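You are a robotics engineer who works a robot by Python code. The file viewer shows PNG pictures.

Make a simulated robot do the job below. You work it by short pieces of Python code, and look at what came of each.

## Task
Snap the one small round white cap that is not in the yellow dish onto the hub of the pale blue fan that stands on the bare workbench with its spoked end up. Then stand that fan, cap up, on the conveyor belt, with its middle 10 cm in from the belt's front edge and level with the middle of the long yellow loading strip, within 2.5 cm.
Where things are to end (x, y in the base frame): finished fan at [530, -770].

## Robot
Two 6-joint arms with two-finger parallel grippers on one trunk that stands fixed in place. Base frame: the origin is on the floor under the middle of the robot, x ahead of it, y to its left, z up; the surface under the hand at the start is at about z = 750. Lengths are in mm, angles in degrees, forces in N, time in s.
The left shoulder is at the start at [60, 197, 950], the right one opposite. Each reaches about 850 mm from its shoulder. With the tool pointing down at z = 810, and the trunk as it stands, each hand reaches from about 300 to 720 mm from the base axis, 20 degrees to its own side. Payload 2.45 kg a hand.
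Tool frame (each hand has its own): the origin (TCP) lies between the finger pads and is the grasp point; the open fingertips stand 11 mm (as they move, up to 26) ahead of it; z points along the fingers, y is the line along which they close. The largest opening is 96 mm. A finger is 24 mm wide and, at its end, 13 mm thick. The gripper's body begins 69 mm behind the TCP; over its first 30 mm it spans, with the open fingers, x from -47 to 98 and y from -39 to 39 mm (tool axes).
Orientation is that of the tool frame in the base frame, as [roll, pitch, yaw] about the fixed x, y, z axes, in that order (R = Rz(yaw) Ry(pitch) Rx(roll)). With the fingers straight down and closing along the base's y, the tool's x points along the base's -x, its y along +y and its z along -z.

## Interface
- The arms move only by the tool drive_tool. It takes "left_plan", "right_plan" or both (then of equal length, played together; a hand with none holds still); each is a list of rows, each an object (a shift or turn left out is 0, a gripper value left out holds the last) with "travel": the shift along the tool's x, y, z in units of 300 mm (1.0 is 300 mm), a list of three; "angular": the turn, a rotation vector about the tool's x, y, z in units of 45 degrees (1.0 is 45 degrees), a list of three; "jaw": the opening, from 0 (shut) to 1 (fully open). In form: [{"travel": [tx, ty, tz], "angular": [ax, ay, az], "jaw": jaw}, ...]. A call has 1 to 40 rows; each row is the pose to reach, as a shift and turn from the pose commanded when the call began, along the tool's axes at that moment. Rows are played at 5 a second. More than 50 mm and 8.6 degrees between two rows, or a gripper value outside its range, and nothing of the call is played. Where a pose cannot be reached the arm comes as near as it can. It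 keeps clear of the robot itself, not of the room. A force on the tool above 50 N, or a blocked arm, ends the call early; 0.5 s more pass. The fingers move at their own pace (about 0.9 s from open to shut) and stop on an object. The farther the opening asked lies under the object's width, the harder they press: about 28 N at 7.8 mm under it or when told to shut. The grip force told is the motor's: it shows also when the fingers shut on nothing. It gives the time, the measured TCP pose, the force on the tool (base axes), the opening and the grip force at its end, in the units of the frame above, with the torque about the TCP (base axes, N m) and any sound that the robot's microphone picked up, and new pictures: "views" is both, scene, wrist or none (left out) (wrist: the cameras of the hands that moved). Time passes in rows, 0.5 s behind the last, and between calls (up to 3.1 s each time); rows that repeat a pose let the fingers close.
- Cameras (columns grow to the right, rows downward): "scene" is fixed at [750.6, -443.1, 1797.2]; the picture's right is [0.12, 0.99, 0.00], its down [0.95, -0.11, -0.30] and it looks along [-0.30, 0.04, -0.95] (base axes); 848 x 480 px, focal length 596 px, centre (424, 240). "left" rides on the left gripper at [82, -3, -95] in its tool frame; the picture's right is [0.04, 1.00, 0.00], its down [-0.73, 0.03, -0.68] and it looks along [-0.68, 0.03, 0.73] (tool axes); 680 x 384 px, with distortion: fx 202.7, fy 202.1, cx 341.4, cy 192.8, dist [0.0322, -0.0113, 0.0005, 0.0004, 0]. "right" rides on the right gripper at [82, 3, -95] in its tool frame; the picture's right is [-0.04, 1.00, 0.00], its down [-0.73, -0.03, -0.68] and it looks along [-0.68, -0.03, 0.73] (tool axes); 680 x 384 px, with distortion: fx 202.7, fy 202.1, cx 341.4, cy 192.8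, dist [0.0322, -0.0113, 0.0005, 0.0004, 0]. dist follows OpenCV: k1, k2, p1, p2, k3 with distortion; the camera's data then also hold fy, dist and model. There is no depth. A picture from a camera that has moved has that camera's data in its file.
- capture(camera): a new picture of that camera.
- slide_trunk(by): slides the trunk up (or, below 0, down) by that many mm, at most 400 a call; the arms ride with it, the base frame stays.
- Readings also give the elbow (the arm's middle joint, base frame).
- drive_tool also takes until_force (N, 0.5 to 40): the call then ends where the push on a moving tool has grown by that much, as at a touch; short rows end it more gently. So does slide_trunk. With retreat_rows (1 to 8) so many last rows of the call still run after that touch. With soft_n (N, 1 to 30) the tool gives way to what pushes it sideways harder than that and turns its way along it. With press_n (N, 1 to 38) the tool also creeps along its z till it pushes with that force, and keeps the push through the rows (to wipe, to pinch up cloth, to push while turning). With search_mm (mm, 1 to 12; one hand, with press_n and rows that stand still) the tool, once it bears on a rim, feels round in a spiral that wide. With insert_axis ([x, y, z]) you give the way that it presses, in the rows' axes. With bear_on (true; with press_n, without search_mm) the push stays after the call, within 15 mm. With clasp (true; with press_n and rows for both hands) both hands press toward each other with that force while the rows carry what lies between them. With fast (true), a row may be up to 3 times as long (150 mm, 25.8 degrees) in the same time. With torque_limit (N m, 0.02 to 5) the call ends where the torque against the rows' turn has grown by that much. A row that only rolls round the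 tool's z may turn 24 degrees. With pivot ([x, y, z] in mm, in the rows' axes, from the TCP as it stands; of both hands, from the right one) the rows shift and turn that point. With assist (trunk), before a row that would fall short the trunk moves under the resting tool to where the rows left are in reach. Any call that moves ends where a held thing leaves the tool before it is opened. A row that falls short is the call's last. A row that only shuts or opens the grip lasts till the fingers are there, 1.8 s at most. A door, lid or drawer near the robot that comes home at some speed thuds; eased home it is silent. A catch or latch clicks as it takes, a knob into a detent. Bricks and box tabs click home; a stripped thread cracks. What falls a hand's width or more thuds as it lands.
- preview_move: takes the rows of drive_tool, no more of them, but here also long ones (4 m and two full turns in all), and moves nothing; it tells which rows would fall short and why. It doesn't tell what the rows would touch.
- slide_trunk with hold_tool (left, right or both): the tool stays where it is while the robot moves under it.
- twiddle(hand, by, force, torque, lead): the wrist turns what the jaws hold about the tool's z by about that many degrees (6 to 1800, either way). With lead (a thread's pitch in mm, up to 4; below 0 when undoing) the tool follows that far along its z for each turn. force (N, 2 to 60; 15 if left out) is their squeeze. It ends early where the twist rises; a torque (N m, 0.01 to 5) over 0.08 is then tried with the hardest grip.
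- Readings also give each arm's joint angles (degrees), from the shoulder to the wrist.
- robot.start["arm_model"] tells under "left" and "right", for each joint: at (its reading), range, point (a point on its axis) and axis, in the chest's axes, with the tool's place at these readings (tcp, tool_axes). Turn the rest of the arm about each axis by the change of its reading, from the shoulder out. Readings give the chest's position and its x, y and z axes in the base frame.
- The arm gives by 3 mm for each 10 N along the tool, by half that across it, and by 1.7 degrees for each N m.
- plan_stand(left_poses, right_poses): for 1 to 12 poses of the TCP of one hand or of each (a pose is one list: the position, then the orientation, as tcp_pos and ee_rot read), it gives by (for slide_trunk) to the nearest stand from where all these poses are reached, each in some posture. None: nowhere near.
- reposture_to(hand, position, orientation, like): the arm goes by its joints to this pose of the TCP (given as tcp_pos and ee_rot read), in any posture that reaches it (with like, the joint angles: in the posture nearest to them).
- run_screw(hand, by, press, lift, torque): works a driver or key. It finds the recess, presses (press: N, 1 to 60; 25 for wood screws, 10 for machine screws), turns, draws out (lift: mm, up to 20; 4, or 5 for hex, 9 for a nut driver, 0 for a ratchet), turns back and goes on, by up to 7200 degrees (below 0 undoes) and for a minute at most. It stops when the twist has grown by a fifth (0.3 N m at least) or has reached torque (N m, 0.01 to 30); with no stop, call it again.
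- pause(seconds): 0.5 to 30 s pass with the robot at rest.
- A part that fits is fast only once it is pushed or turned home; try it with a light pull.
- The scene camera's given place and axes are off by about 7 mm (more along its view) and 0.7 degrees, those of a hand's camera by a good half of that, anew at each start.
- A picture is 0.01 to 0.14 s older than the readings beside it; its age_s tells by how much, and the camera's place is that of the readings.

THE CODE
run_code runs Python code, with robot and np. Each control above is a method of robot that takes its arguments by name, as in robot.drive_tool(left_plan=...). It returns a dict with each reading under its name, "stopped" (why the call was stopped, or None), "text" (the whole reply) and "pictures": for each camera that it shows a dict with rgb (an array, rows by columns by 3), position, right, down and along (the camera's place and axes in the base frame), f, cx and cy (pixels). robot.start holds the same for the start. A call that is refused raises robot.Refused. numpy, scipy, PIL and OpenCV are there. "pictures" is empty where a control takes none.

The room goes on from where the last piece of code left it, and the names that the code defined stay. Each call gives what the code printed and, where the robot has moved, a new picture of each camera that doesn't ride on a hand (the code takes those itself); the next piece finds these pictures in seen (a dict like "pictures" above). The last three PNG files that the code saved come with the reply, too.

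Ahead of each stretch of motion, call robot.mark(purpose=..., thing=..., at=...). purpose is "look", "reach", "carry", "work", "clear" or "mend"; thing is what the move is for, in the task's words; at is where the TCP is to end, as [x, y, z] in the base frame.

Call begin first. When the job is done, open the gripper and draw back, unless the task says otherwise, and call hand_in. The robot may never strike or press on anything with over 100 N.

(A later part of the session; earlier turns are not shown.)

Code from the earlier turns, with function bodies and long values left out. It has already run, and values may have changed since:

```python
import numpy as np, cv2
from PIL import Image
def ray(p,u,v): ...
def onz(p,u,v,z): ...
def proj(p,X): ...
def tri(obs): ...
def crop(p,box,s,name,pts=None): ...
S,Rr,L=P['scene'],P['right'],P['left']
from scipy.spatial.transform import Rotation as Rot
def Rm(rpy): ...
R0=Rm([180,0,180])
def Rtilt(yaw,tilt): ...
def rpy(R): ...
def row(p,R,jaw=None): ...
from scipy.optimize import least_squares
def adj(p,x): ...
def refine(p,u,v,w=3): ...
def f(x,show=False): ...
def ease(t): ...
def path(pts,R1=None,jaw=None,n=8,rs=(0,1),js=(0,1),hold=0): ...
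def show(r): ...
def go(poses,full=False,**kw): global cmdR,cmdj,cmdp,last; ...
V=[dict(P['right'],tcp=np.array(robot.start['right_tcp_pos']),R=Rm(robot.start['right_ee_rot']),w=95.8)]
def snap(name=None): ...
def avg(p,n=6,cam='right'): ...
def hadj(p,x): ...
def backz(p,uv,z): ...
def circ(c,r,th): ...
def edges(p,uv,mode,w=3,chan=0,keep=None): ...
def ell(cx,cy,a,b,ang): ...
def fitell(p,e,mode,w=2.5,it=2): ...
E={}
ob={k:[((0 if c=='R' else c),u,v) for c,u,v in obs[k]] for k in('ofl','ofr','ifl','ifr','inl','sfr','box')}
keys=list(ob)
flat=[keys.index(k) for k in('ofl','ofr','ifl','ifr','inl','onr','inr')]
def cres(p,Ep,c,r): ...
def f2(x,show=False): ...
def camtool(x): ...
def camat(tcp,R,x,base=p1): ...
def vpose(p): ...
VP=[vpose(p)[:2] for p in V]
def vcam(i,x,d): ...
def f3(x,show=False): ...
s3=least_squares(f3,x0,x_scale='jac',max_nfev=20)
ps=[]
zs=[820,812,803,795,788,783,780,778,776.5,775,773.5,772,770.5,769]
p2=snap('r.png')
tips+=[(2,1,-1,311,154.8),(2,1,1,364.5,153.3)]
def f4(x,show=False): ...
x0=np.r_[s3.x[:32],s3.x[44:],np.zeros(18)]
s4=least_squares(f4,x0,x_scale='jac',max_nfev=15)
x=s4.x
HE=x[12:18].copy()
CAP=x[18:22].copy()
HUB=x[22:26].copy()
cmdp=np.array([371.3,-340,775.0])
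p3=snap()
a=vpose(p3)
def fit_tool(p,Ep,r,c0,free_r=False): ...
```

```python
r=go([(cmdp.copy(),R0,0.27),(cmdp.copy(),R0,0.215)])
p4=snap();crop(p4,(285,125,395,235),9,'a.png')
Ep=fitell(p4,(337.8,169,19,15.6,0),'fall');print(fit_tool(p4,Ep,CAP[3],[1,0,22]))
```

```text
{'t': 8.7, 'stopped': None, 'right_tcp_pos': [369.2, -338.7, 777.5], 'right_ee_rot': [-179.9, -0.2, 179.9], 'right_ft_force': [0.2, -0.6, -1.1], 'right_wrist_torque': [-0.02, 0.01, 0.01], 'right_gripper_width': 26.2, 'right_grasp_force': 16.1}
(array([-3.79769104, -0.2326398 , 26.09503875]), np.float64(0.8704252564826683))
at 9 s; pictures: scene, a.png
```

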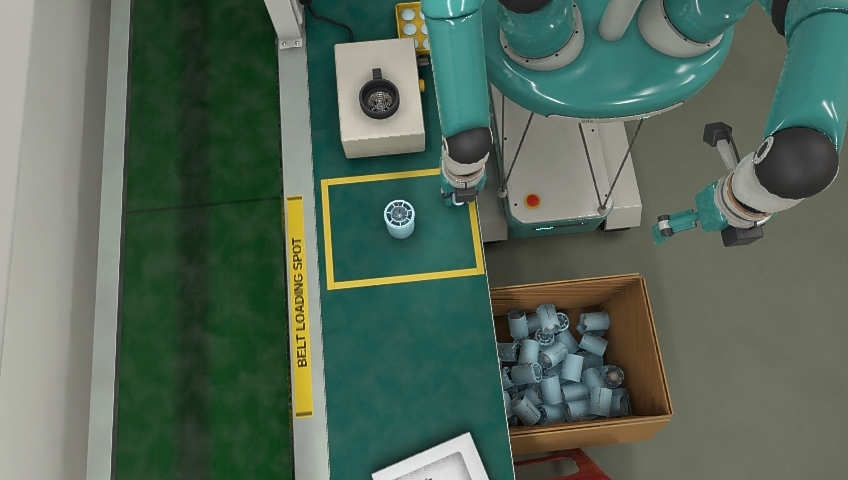

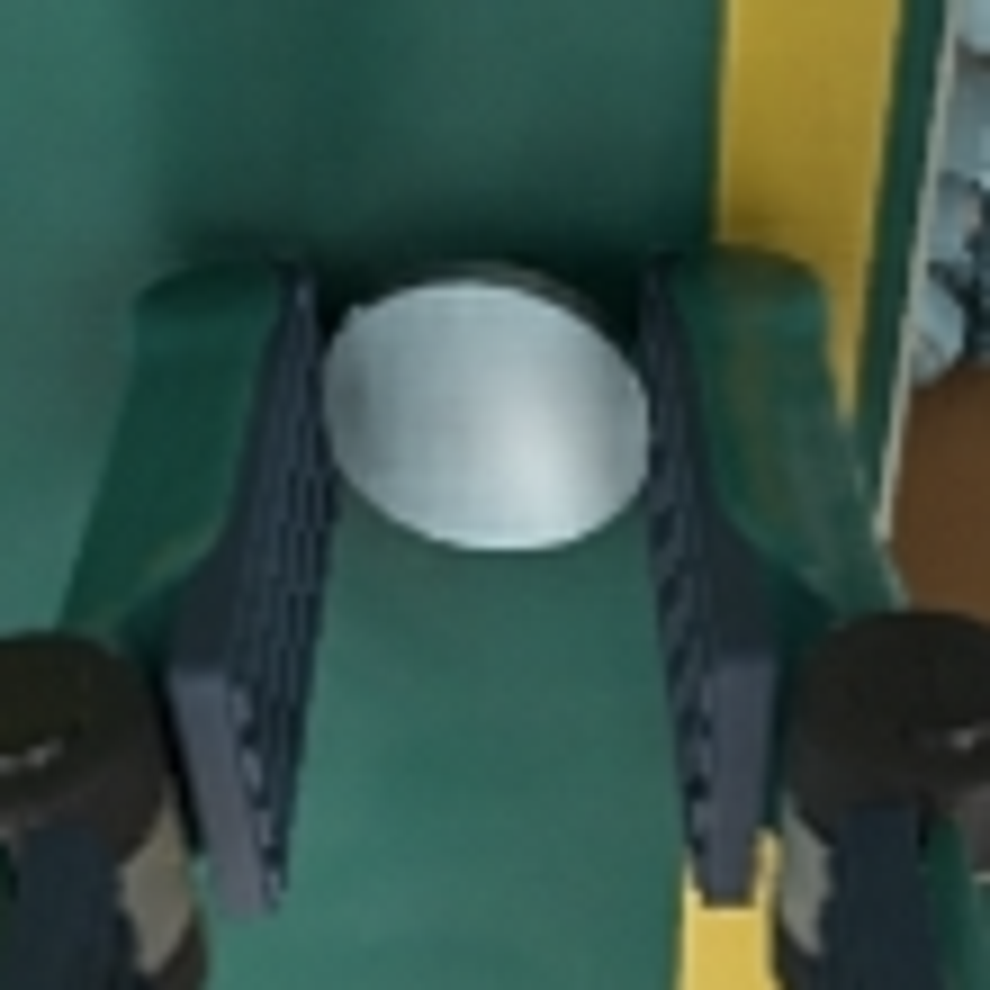

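```python
avg(p4,8)
def circ3(c,r,th):
    R=Rot.from_euler('xy',c[3:5],degrees=True).as_matrix()
    return c[:3]+(R@np.c_[r*np.cos(th),r*np.sin(th),0*th].T).T
from scipy.spatial import cKDTree
thf=np.linspace(0,2*np.pi,720,endpoint=False)
def d2curve(uv,Ep):
    i=cKDTree(uv).query(Ep)[1];t=np.roll(uv,-1,0)-np.roll(uv,1,0);t/=np.linalg.norm(t,axis=1)[:,None]
    d=Ep-uv[i];return d[:,0]*t[i,1]-d[:,1]*t[i,0]
def fit5(p,Ep,r,c0):
    ct=camat(np.zeros(3),np.eye(3),HE,p)
    s=least_squares(lambda c:d2curve(proj(ct,circ3(c,r,thf)),Ep),np.array(c0,float),loss='soft_l1',f_scale=.2,diff_step=None)
    return s.x.round(2),s.fun.std().round(2)
Ep4=fitell(p4,(338.7,170.6,18.2,14.7,12),'fall')
for c0 in([0,0,22,-10,0],[0,0,22,10,0],[0,0,22,0,0]):print(fit5(p4,Ep4,CAP[3],c0))
print('before',fit5(p3,fitell(p3,(337.5,169,19,15.6,0),'fall'),CAP[3],[0,0,22,0,0]))
a=p4['rgb'][145:195,310:368].astype(float)
b=np.clip(a/200,0,1)**0.55*255
Image.fromarray(b.astype(np.uint8)).resize((58*20,50*20),Image.BICUBIC).save('a.png')
crop(p4,(310,145,368,195),20,'b.png',Ep4)
```

```text
[array([ 286.3, -334.3,  872.5]), array([ 286.3, -334.3,  872.5])]
(array([-1.76, -0.28, 23.42, -9.98,  0.75]), np.float64(0.26))
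(array([-1.76, -0.28, 23.42, -9.98,  0.75]), np.float64(0.26))
(array([-1.76, -0.28, 23.42, -9.98,  0.75]), np.float64(0.26))
before (array([-0.82, -1.11, 23.9 , -0.12, -0.36]), np.float64(0.09))
at 9 s; pictures: a.png, b.png
```

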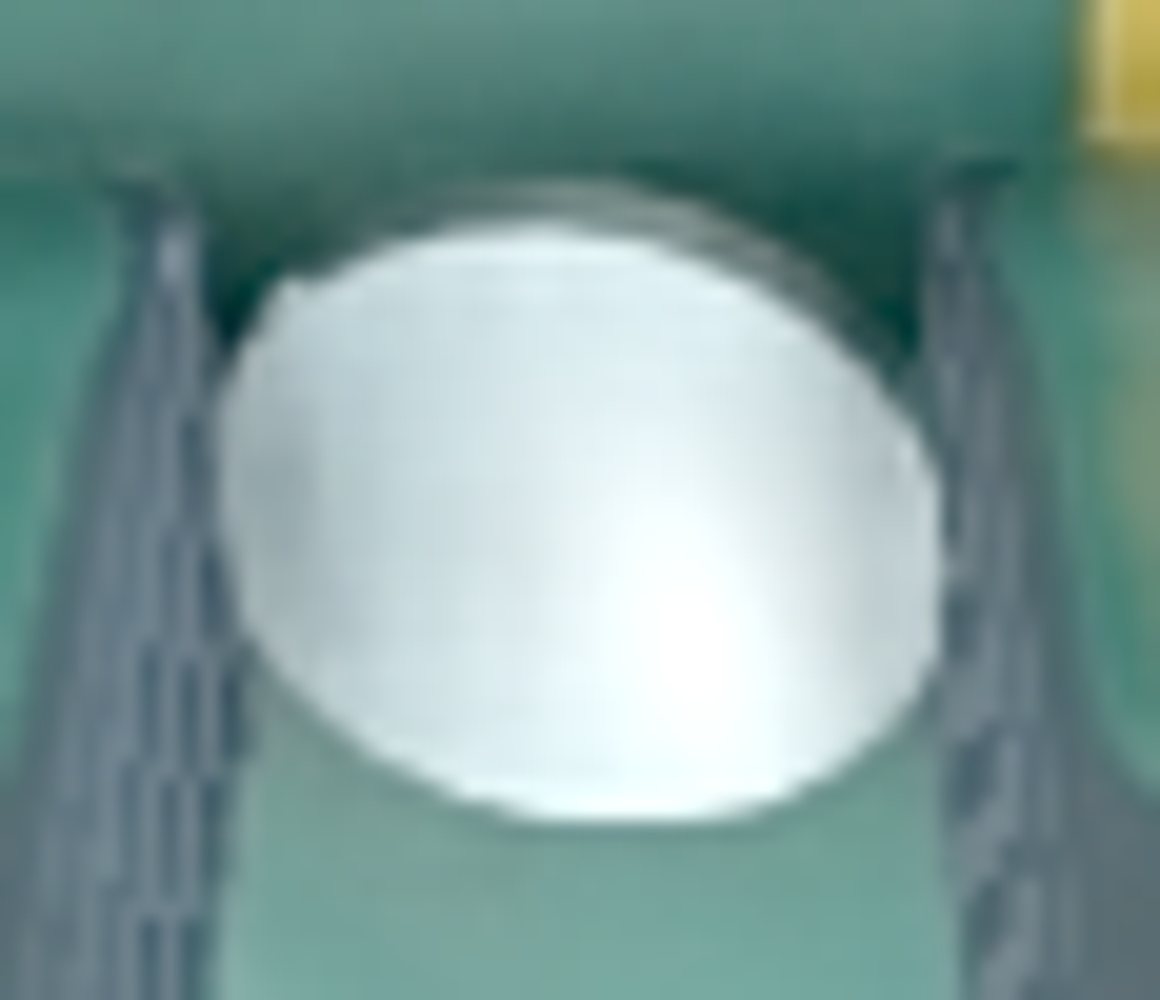

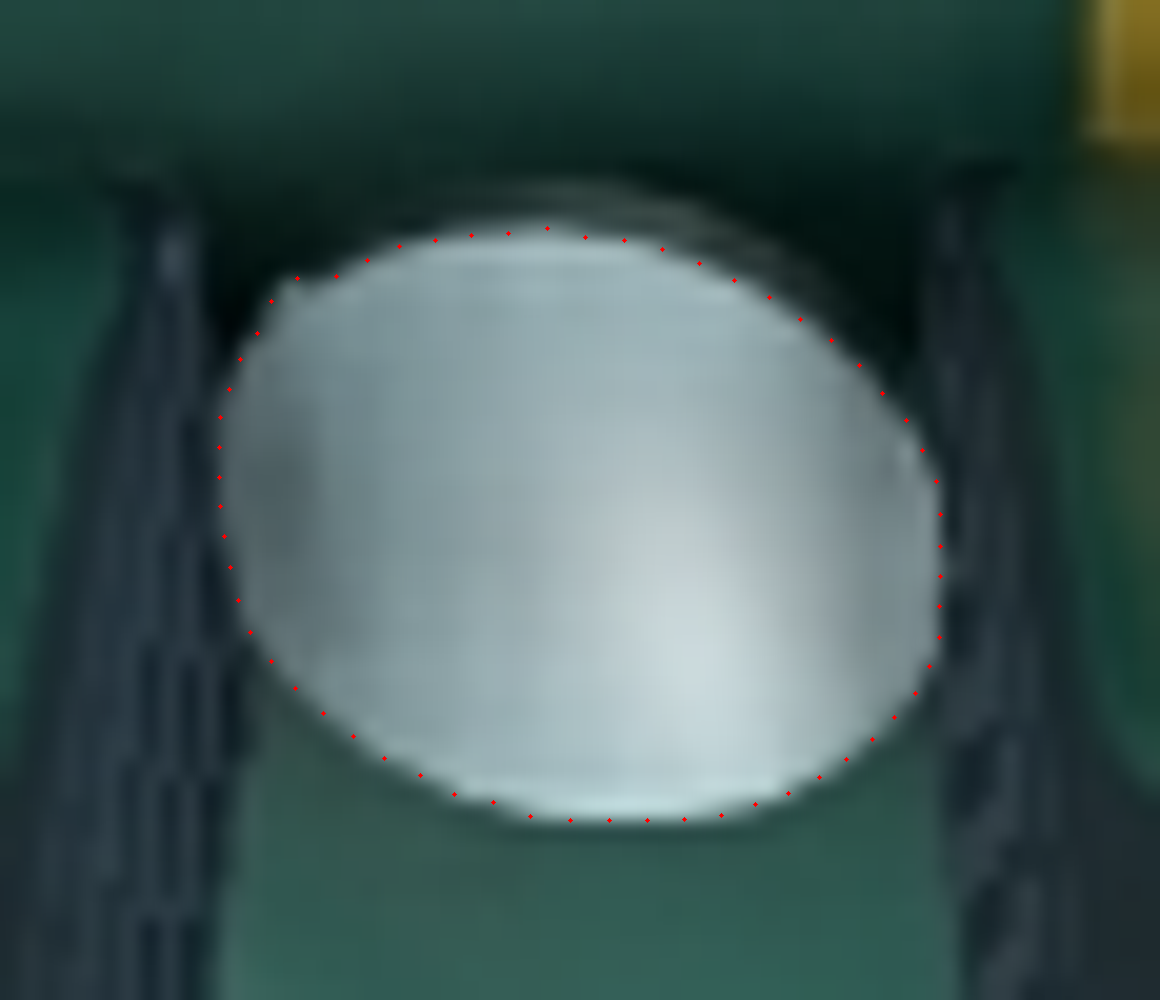

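```python
def enh(p,box,s,g=0.5,top=140,pts=None):
    a=p['rgb'][box[1]:box[3],box[0]:box[2]].astype(float)
    b=(np.clip(a/top,0,1)**g*255).astype(np.uint8)
    b=np.array(Image.fromarray(b).resize((b.shape[1]*s,b.shape[0]*s),Image.BICUBIC))
    if pts is not None:
        for q in pts:cv2.circle(b,(int(round((q[0]-box[0]+.5)*s)),int(round((q[1]-box[1]+.5)*s))),1,(255,0,0),-1)
    return b
ct=camat(np.zeros(3),np.eye(3),HE)
box=(310,146,368,176)
Image.fromarray(np.vstack([enh(p,box,16,.8,110) for p in(p2,p3,p4)])).save('a.png')
for p in(p2,p3,p4):print(p['rgb'][148:160,339,0],p['rgb'][148:160,339,1])
c=np.array([-0.9,-.3,22.2,-10,0]);n=Rot.from_euler('xy',c[3:5],degrees=True).as_matrix()[:,2]
pts=np.vstack([proj(ct,circ3(c,13.35,thf[::6])),proj(ct,circ3(np.r_[c[:3]+3.3*n,c[3:]],12.6,thf[::6]))])
Image.fromarray(enh(p4,(310,145,368,195),20,.55,200,pts)).save('b.png')
```

```text
[ 35  34  35  28  36 144 161 158 162 164 164 165] [ 72  68  64  50  55 166 185 184 188 191 191 191]
[ 38  35  32  30  29  20  51 151 157 159 152 157] [ 76  72  68  63  55  40  70 173 181 184 177 183]
[ 26  22  18  15  13  13  43  48  75 161 150 152] [ 58  53  47  42  38  35  62  66  95 183 174 176]
at 9 s; pictures: a.png, b.png
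```

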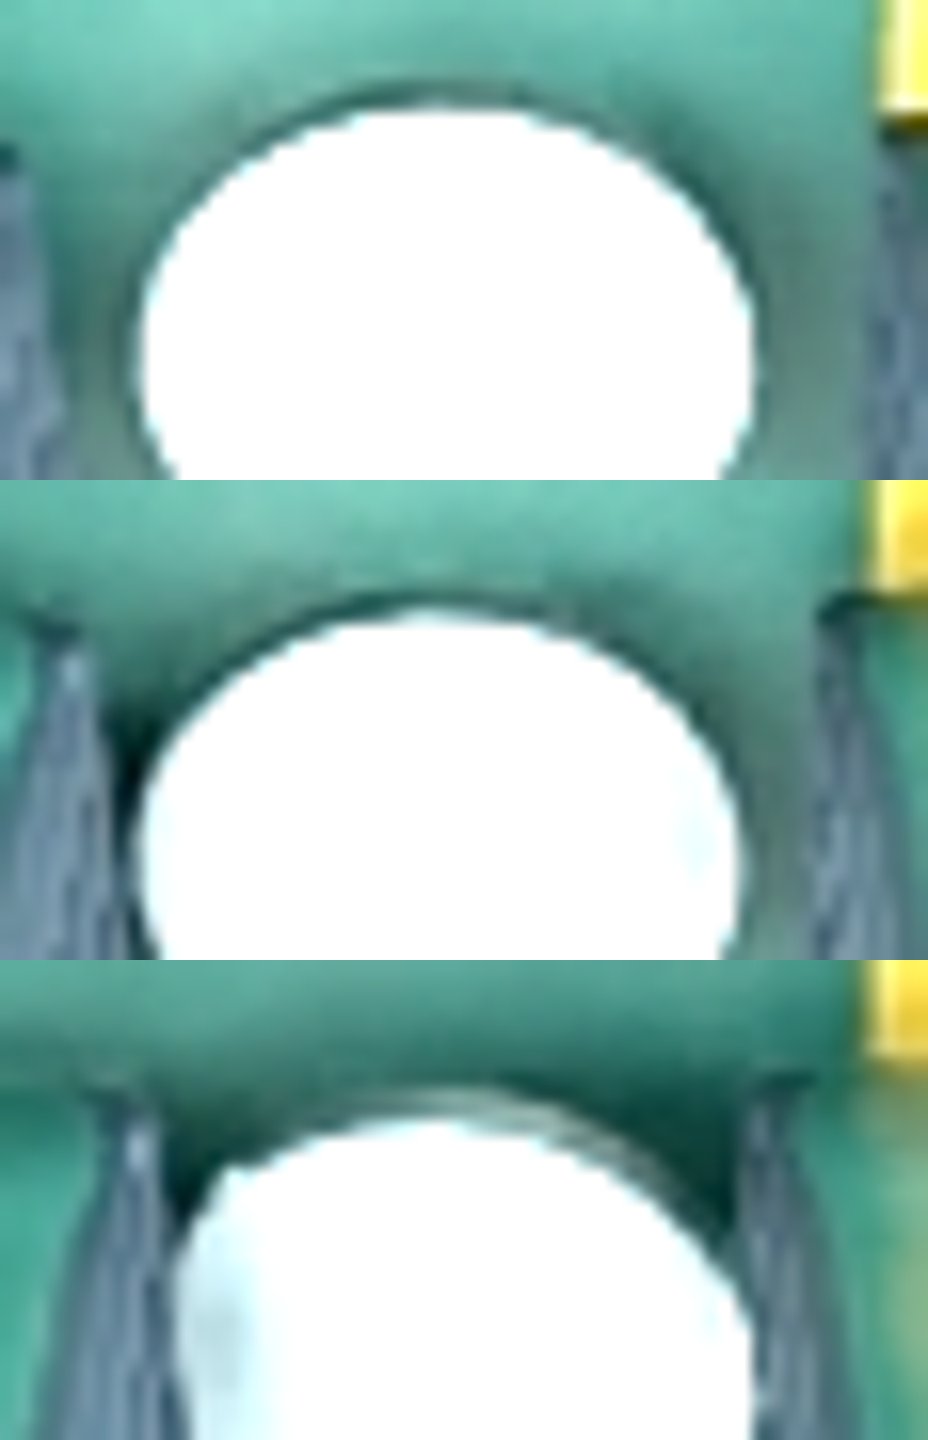

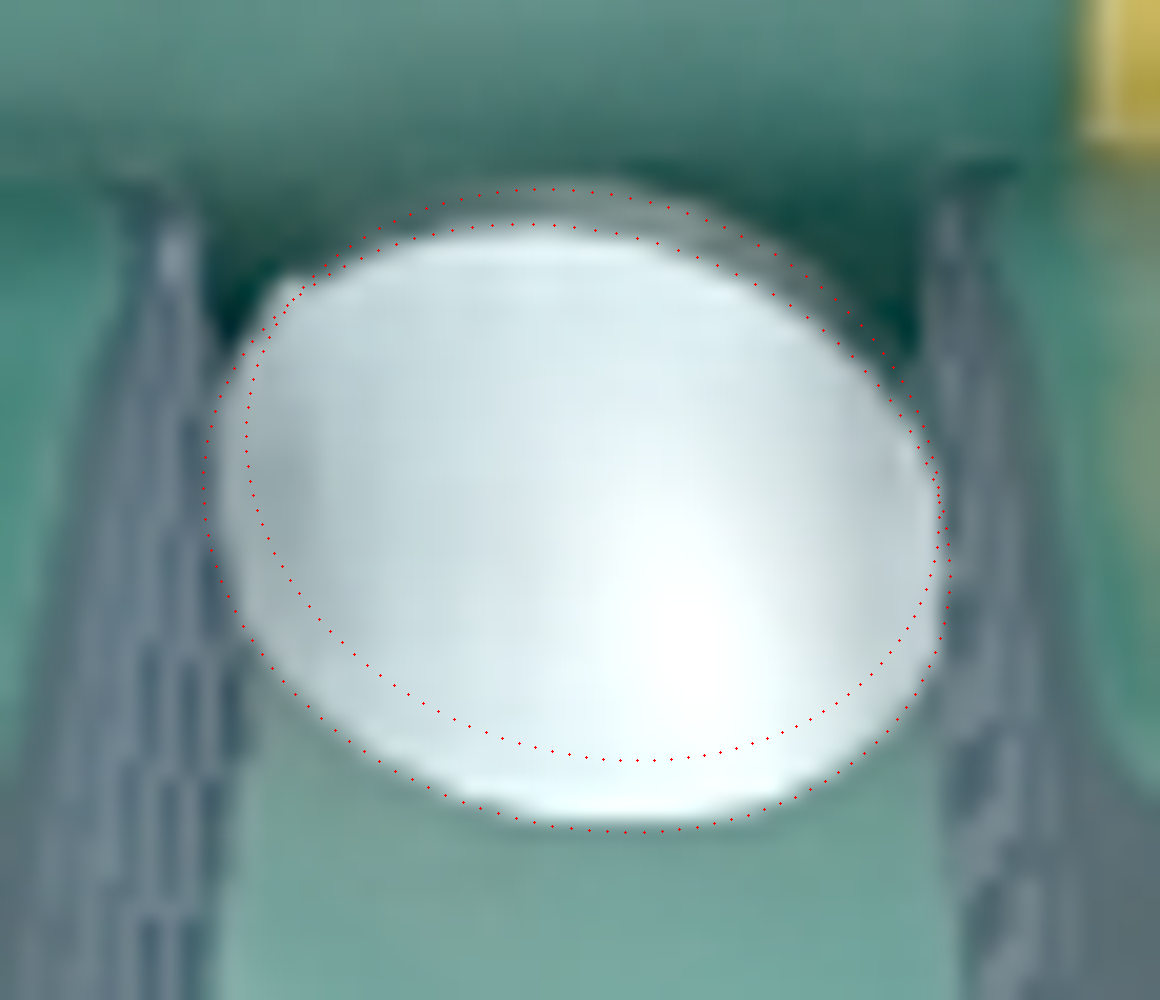

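```python
robot.mark(purpose='mend',thing='small round white cap',at=[370,-340,776.3])
r=go([(cmdp.copy(),R0,0.315),(cmdp+[0.5,0,-0.6],R0,0.315)])
p5=snap();crop(p5,(285,125,395,235),9,'a.png')
Ep=fitell(p5,(338.5,169,19,15.6,0),'fall');print(fit_tool(p5,Ep,CAP[3],[1,0,22]),fit5(p5,Ep,CAP[3],[0,0,22,0,0]))
# depth of the lugs inside the hub
D=s4.x[-18:].reshape(3,6)
for i,(u,v) in((2,(173.8,293.4)),(1,(212,236.4))):
    o,d=ray(vcam(i,HE,D[i]),u,v);oo=o[:2]-HUB[:2]
    for rr in(13.7,13):
        t=max(np.roots([d[:2]@d[:2],2*oo@d[:2],oo@oo-rr**2]));print(i,rr,(o+t*d-HUB[:3]).round(1))
```

```text
{'t': 9.7, 'stopped': None, 'right_tcp_pos': [369.3, -339.0, 777.0], 'right_ee_rot': [-179.9, -0.2, 179.9], 'right_ft_force': [0.1, -0.5, 0.6], 'right_wrist_torque': [0.01, 0.02, 0.0], 'right_gripper_width': 29.8, 'right_grasp_force': 0.1}
(array([ 0.73624359,  0.13332601, 23.62408959]), np.float64(0.09324383459813697)) (array([ 0.7 ,  0.13, 23.68, -0.13, -0.09]), np.float64(0.09))
2 13.7 [13.6 -1.2 -3.6]
2 13 [13.  -0.6 -3.4]
1 13.7 [13.7 -1.1 -3.8]
1 13 [13.  -0.5 -3.3]
at 10 s; pictures: scene, a.png
```

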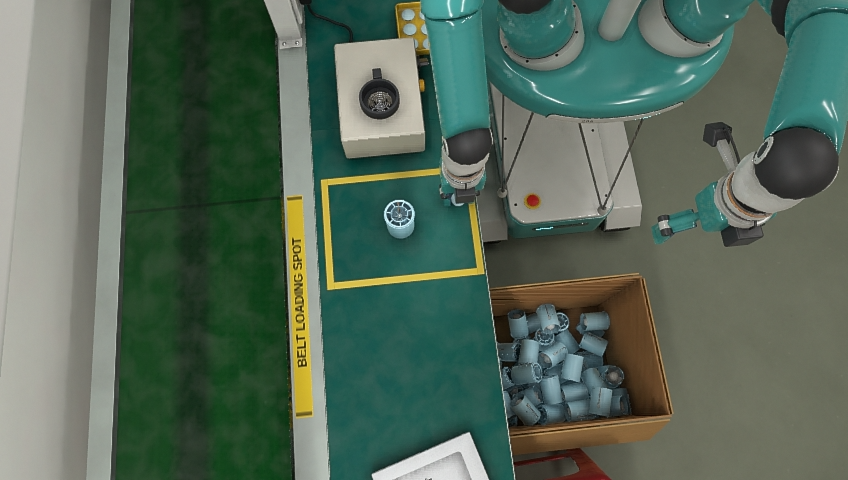

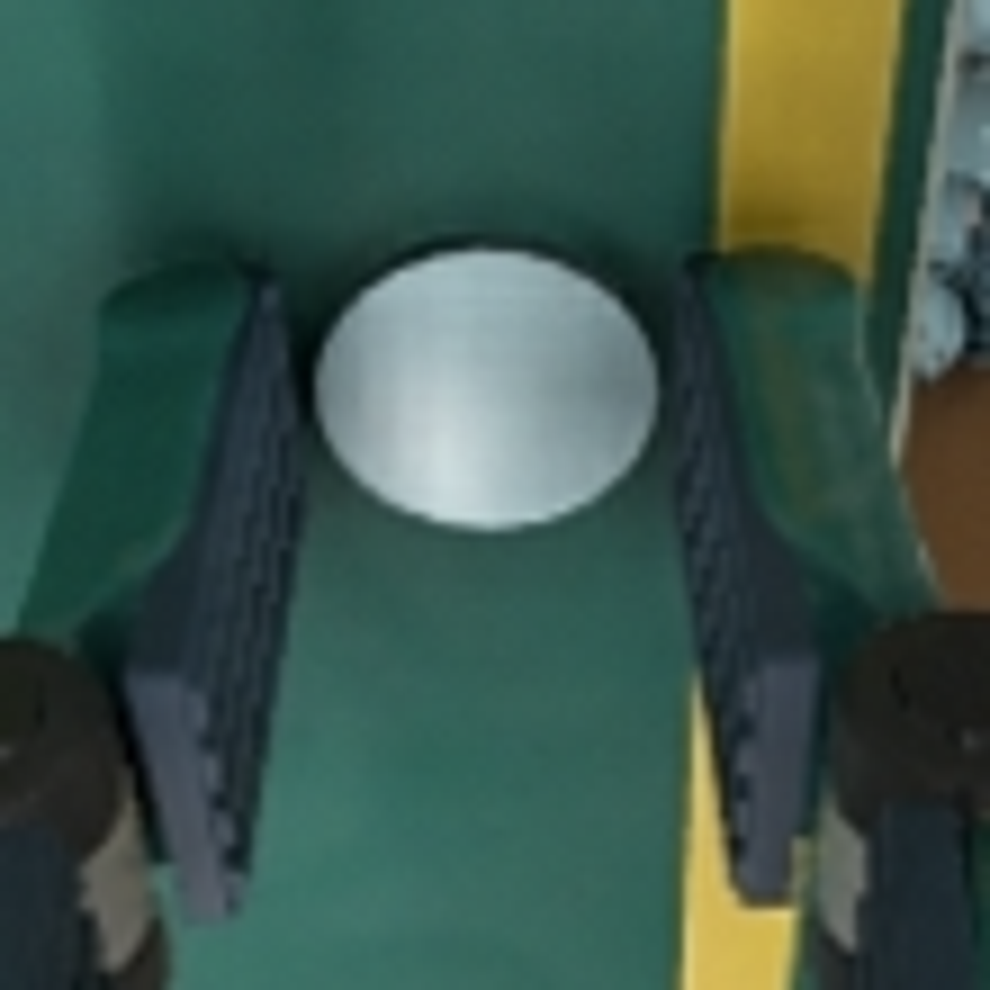

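```python
robot.mark(purpose='mend',thing='small round white cap',at=[370,-340,775.8])
q=cmdp+[0,0,-0.5]
r=go([(q,R0,0.315),(q,R0,0.265),(q,R0,0.265),(q,R0,0.23)])
p6=snap();crop(p6,(285,125,395,235),9,'a.png')
Ep=fitell(p6,(338.5,168,19,15.6,0),'fall');print(fit_tool(p6,Ep,CAP[3],[1,0,22]),fit5(p6,Ep,CAP[3],[0,0,22,0,0]))
```

```text
{'t': 11.0, 'stopped': None, 'right_tcp_pos': [370.2, -339.8, 776.6], 'right_ee_rot': [-179.9, -0.3, 179.9], 'right_ft_force': [0.2, 0.2, -0.2], 'right_wrist_torque': [-0.02, -0.01, 0.0], 'right_gripper_width': 26.0, 'right_grasp_force': 11.0}
(array([-1.69678685, -0.36503025, 24.7665897 ]), np.float64(1.0934932239234352)) (array([ 0.31,  0.03, 22.08, 13.09,  1.81]), np.float64(0.18))
at 11 s; pictures: scene, a.png
```

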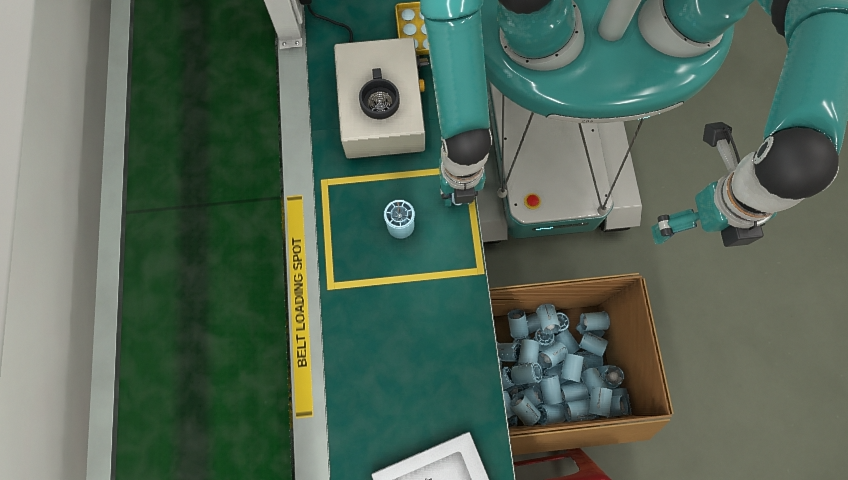

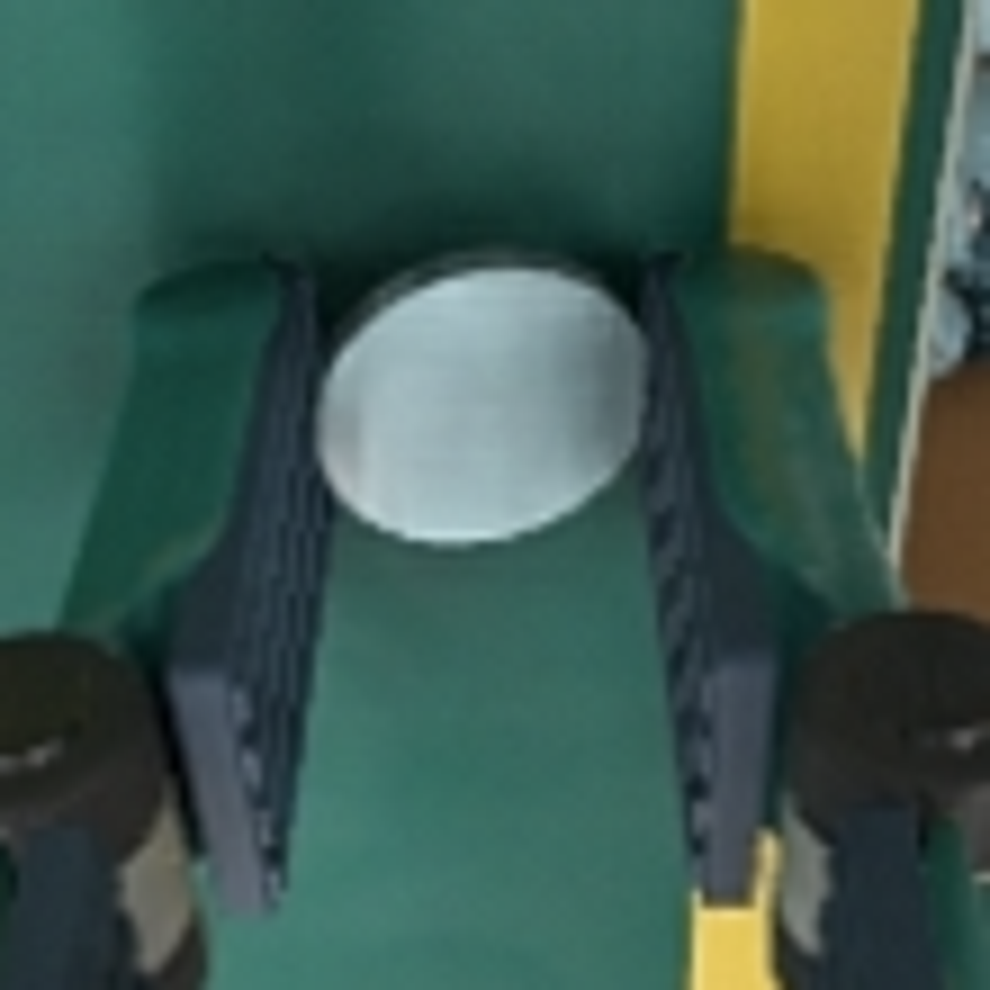

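```python
p7=snap();avg(p7,6)
Ep=fitell(p7,(338,169.5,18.5,15,-15),'fall');print(fit5(p7,Ep,CAP[3],[0,0,22,10,0]))
Ep=fitell(p6,(338,169.5,18.5,15,-15),'fall');print(fit5(p6,Ep,CAP[3],[0,0,22,10,0]))
box=(310,146,368,192)
Image.fromarray(np.hstack([enh(p,box,12,.6,200) for p in(p6,p7)])).save('a.png')
```

```text
[array([ 288.3, -336.2,  872.6]), array([ 288.3, -336.2,  872.6])]
(array([ 0.35,  0.03, 22.01, 13.07,  1.86]), np.float64(0.18))
(array([ 0.28,  0.03, 22.11, 13.1 ,  1.78]), np.float64(0.18))
at 11 s; pictures: a.png
```

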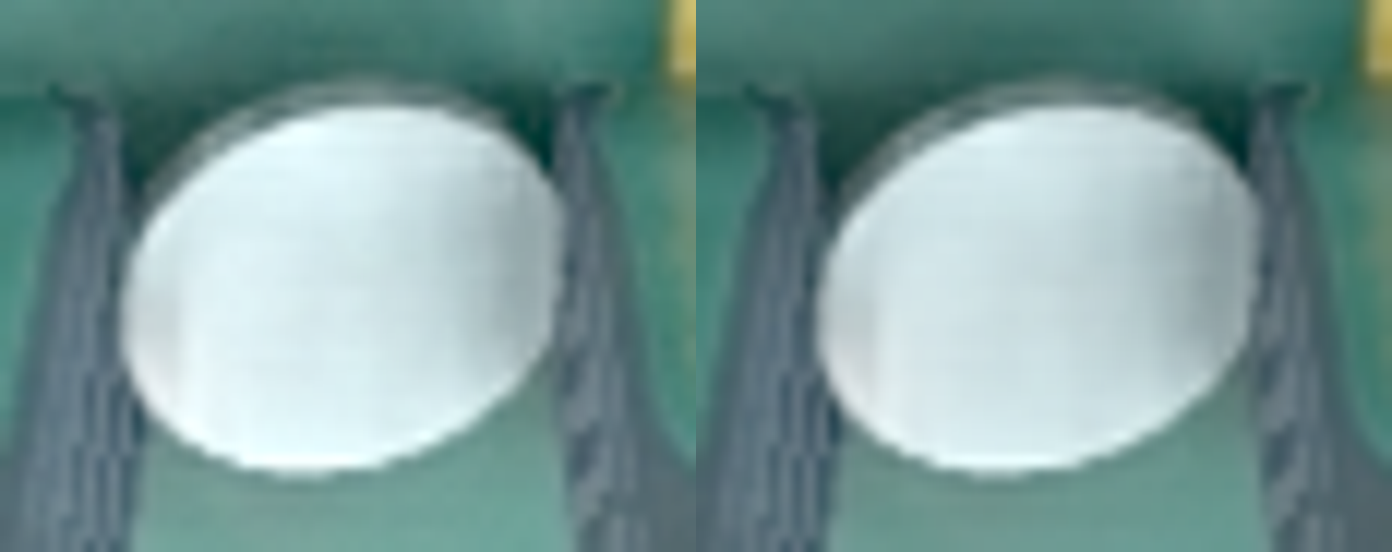

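```python
robot.mark(purpose='carry',thing='small round white cap',at=[410,-449.5,853])
ps=path([[371,-341,800],[376,-358,845],[396,-412,865],[410,-449.5,853]],R0,n=15)
print(np.array([q[0] for q in ps]).round(0))
r=go(ps)
p8=snap('r.png');avg(p8,4);crop(p8,(285,110,395,220),9,'a.png')
```

```text
[[ 371. -340.  778.]
 [ 371. -340.  783.]
 [ 371. -340.  792.]
 [ 371. -342.  805.]
 [ 372. -345.  820.]
 [ 374. -351.  835.]
 [ 377. -362.  849.]
 [ 383. -377.  859.]
 [ 389. -394.  864.]
 [ 395. -410.  865.]
 [ 400. -424.  863.]
 [ 405. -435.  859.]
 [ 408. -443.  856.]
 [ 409. -448.  854.]
 [ 410. -450.  853.]]
{'t': 14.5, 'stopped': None, 'right_tcp_pos': [411.0, -448.2, 853.3], 'right_ee_rot': [-179.9, -0.3, 179.9], 'right_ft_force': [0.1, -0.7, 0.2], 'right_wrist_torque': [-0.01, 0.02, 0.02], 'right_gripper_width': 26.0, 'right_grasp_force': 10.5}
[array([ 328.4, -445.2,  947.8]), array([ 328.4, -445.2,  947.8])]
at 14 s; pictures: scene, r.png, a.png
```

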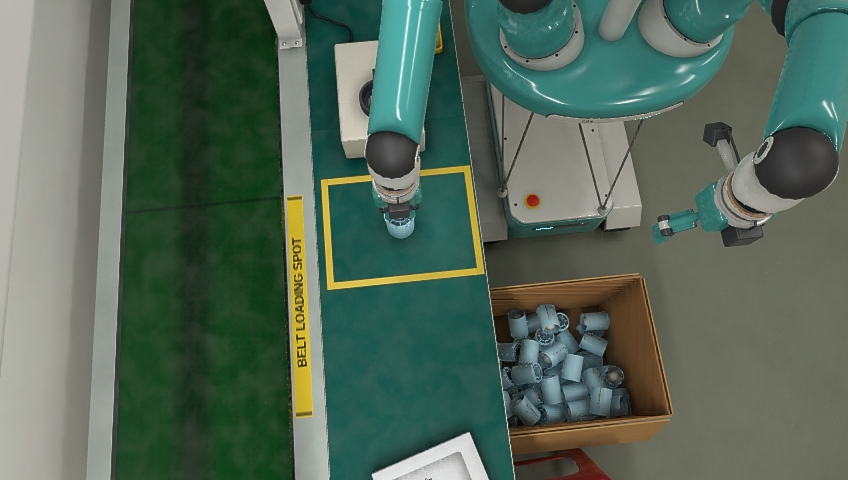

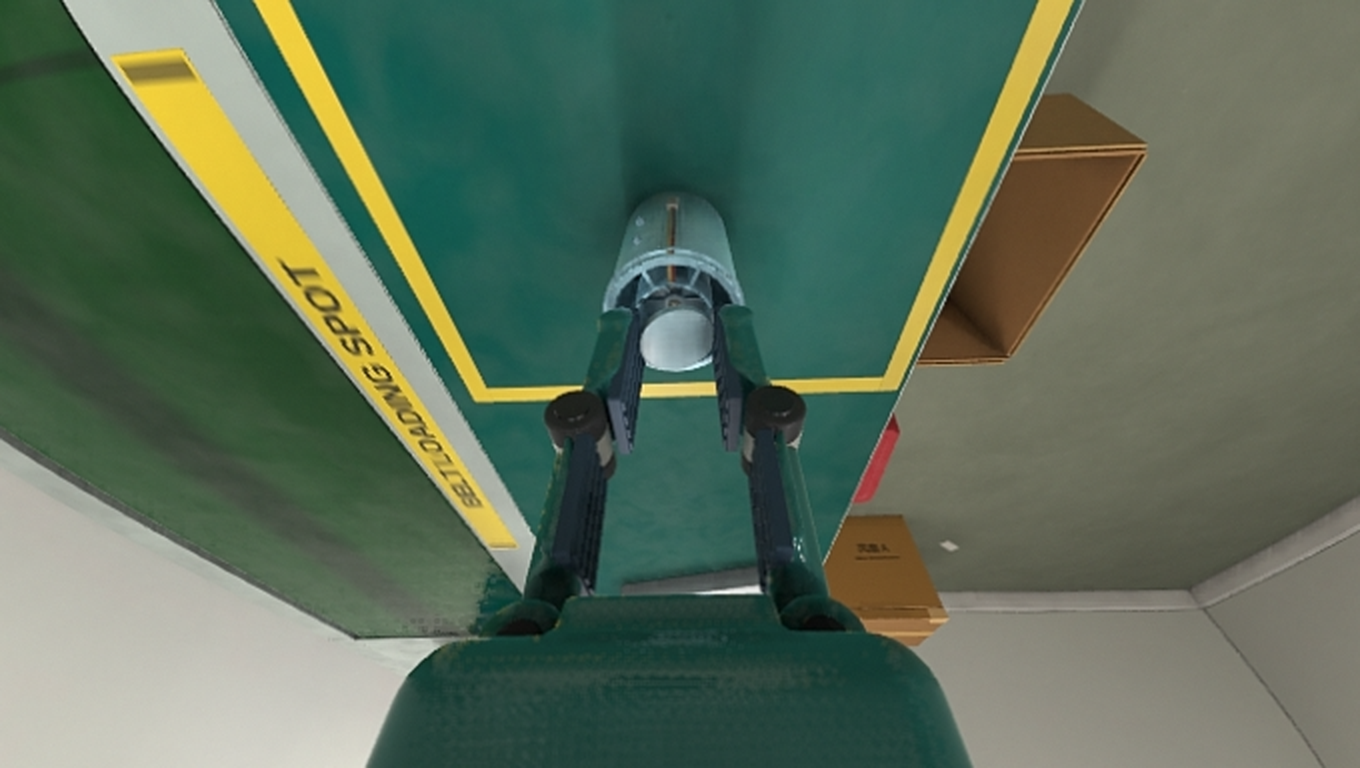

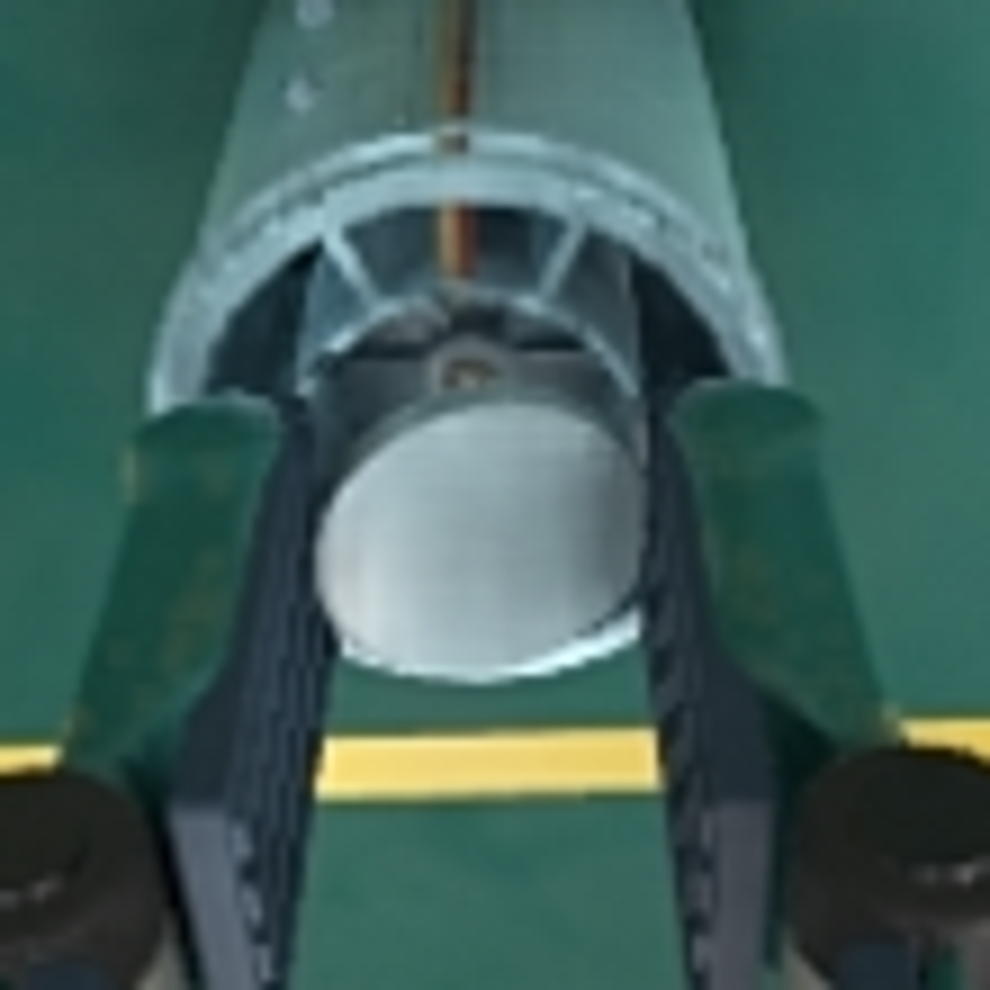

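```python
def fit_hub(p,c0,zfix=None,arcs=((1,55),),name='a.png'):
    ct=camat(np.zeros(3),np.eye(3),HE,p);c=np.array(c0,float)
    T=np.linspace(-np.pi,np.pi,120,endpoint=False)
    for it in range(3):
        w=2 if it==0 else 1.2
        k=np.abs(T)<np.radians(55)
        Eh=edges(p,proj(ct,circ(c,HUB[3],T)),'ridge',w,keep=k)
        k=np.abs(T)<np.radians(62)
        Er=edges(p,proj(ct,circ(c-[0,0,.2],22.0,T)),'rise',w,keep=k)
        def f(x):
            r=np.r_[cres(ct,Eh,x,HUB[3]),cres(ct,Er,x-[0,0,.2],22.0)]
            return r if zfix is None else np.r_[r,(x[2]-zfix)*20]
        s=least_squares(f,c,loss='soft_l1',f_scale=.25);c=s.x
    crop(p,(295,115,380,200),12,name,np.vstack([proj(ct,circ(c,HUB[3],T)),proj(ct,circ(c-[0,0,.2],22,T))]))
    return c.round(2),s.fun.std().round(2)
t,Rv,t2,R2=vpose(p8);print(t,rpy(Rv));h0=Rv.T@(HUB[:3]-t);print('expected hub in tool',h0)
print('free',fit_hub(p8,h0))
print('z fixed',fit_hub(p8,h0,h0[2]))
# pose of this view from the yellow frame
X=s4.x[32:-18].reshape(-1,3);Xk=dict(zip(keys,X))
m={'ofl':refine(p8,237.5,201),'ifl':refine(p8,243,193.5),'ofr':refine(p8,447.5,195),'ifr':refine(p8,441,188),'sfr':refine(p8,258,273)}
def fp(d):
    c=camat(t+d[:3],Rot.from_rotvec(np.radians(d[3:])).as_matrix()@Rv,HE)
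    return np.r_[np.concatenate([(proj(c,Xk[k])[0]-m[k])/.3 for k in m]),d/[.5,.5,.5,.12,.12,.12]]
s=least_squares(fp,np.zeros(6));print(s.x.round(2),s.fun.round(1))
print('hub by frame',(Rot.from_rotvec(np.radians(s.x[3:])).as_matrix()@Rv).T@(HUB[:3]-t-s.x[:3]))
Ep=fitell(p8,(338,169.5,18.5,15,-15),'fall',1.5);Ep=Ep[(Ep[:,1]<176)];print('cap',fit5(p8,Ep,CAP[3],[0,0,22,10,0]))
```

```text
[ 410.47972309 -448.27766431  852.86326012] [-179.95343291   -0.28069705  179.89145157]
expected hub in tool [ 0.71728203 -0.93917297 35.59029441]
free (array([ 1.49, -1.31, 34.03]), np.float64(0.26))
z fixed (array([ 0.72, -1.38, 35.59]), np.float64(0.26))
[ 0.04  0.33 -0.53  0.03  0.04 -0.03] [ 0.5  0.6  1.  -0.5 -0.6  0.   0.4 -0.5 -1.1 -0.3  0.1  0.7 -1.1  0.2
  0.4 -0.2]
hub by frame [ 0.73533265 -1.28437234 35.06393045]
cap (array([ 1.000e-02, -8.000e-02,  2.223e+01,  1.355e+01,  8.800e-01]), np.float64(0.16))
at 14 s; pictures: a.png
```

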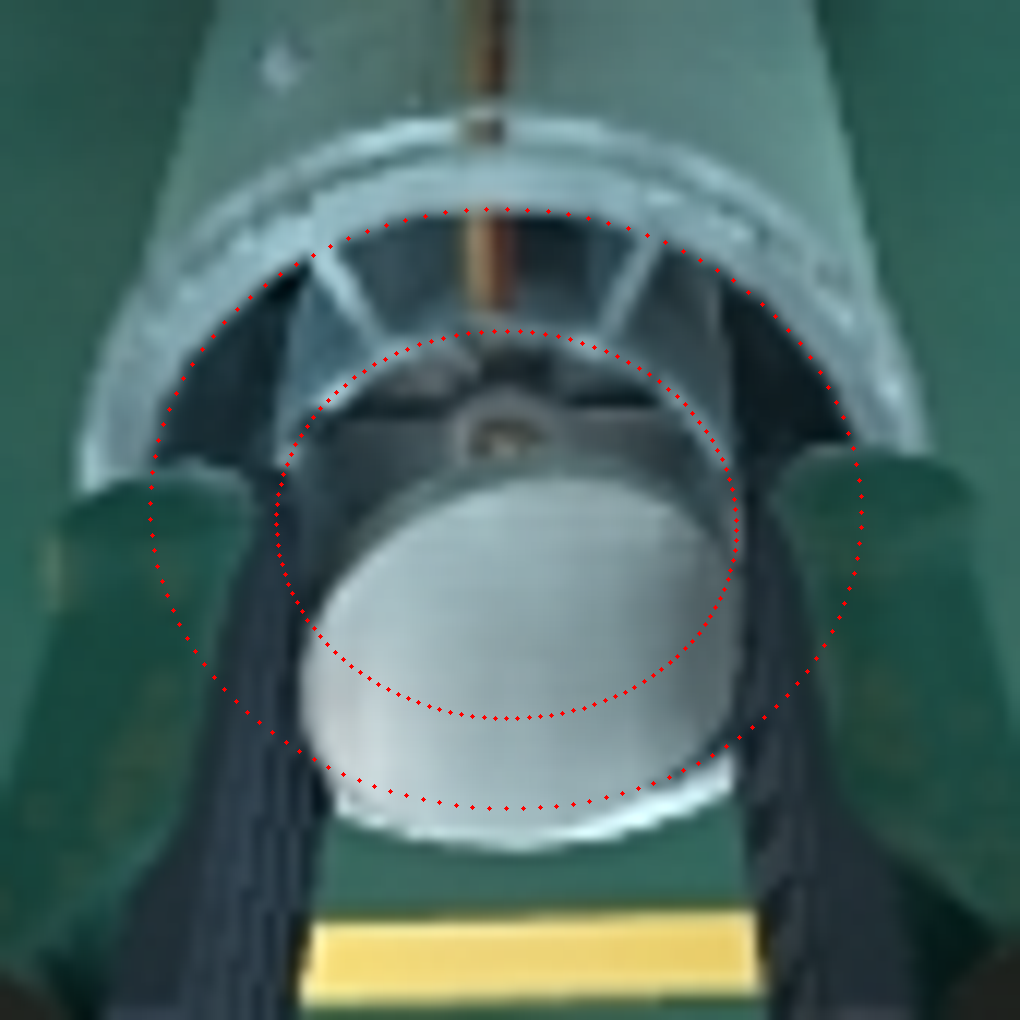

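```python
robot.mark(purpose='carry',thing='small round white cap',at=[410,-450.8,843.5])
c0=cmdp.copy()
ps=[(c0+[0,dy,dz],R0,None) for dy,dz in((-0.9,-2),(-1.35,-4.5),(-1.35,-6.5),(-1.35,-8),(-1.35,-9),(-1.35,-10),(-1.35,-11),(-1.35,-12),(-1.35,-13),(-1.35,-14))]
r=go(ps,until_force=2.5);print(r['text'].splitlines()[-1])
cmdp=np.r_[c0[0],c0[1]-1.35,cmdp[2]];cmdR=R0.copy()
p9=snap();avg(p9,4)
print('free',fit_hub(p9,[1,0,26]));print('z fixed',fit_hub(p9,[1,0,26],26))
crop(p9,(295,120,380,205),12,'b.png')
```

```text
{'t': 16.3, 'stopped': "stopped in row 7 (right hand): the force on the tool changed by as much as was asked; the commanded pose now lies on the row's line, as far along as the tool got", 'right_tcp_pos': [409.1, -448.8, 843.5], 'right_ee_rot': [-179.9, -0.1, 179.9], 'right_ft_force': [1.3, 0.1, 1.9], 'right_wrist_torque': [0.02, -0.09, 0.01], 'right_gripper_width': 26.0, 'right_grasp_force': 11.0}
stopped in row 7 (right hand): the force on the tool changed by as much as was asked; the commanded pose now lies on the row's line, as far along as the tool got
[array([ 328.4, -444.8,  938.7]), array([ 328.4, -444.8,  938.7])]
free (array([-0.04, -0.96, 27.26]), np.float64(0.29))
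z fixed (array([ 0.63, -0.93, 26.  ]), np.float64(0.26))
at 16 s; pictures: scene, a.png, b.png
```

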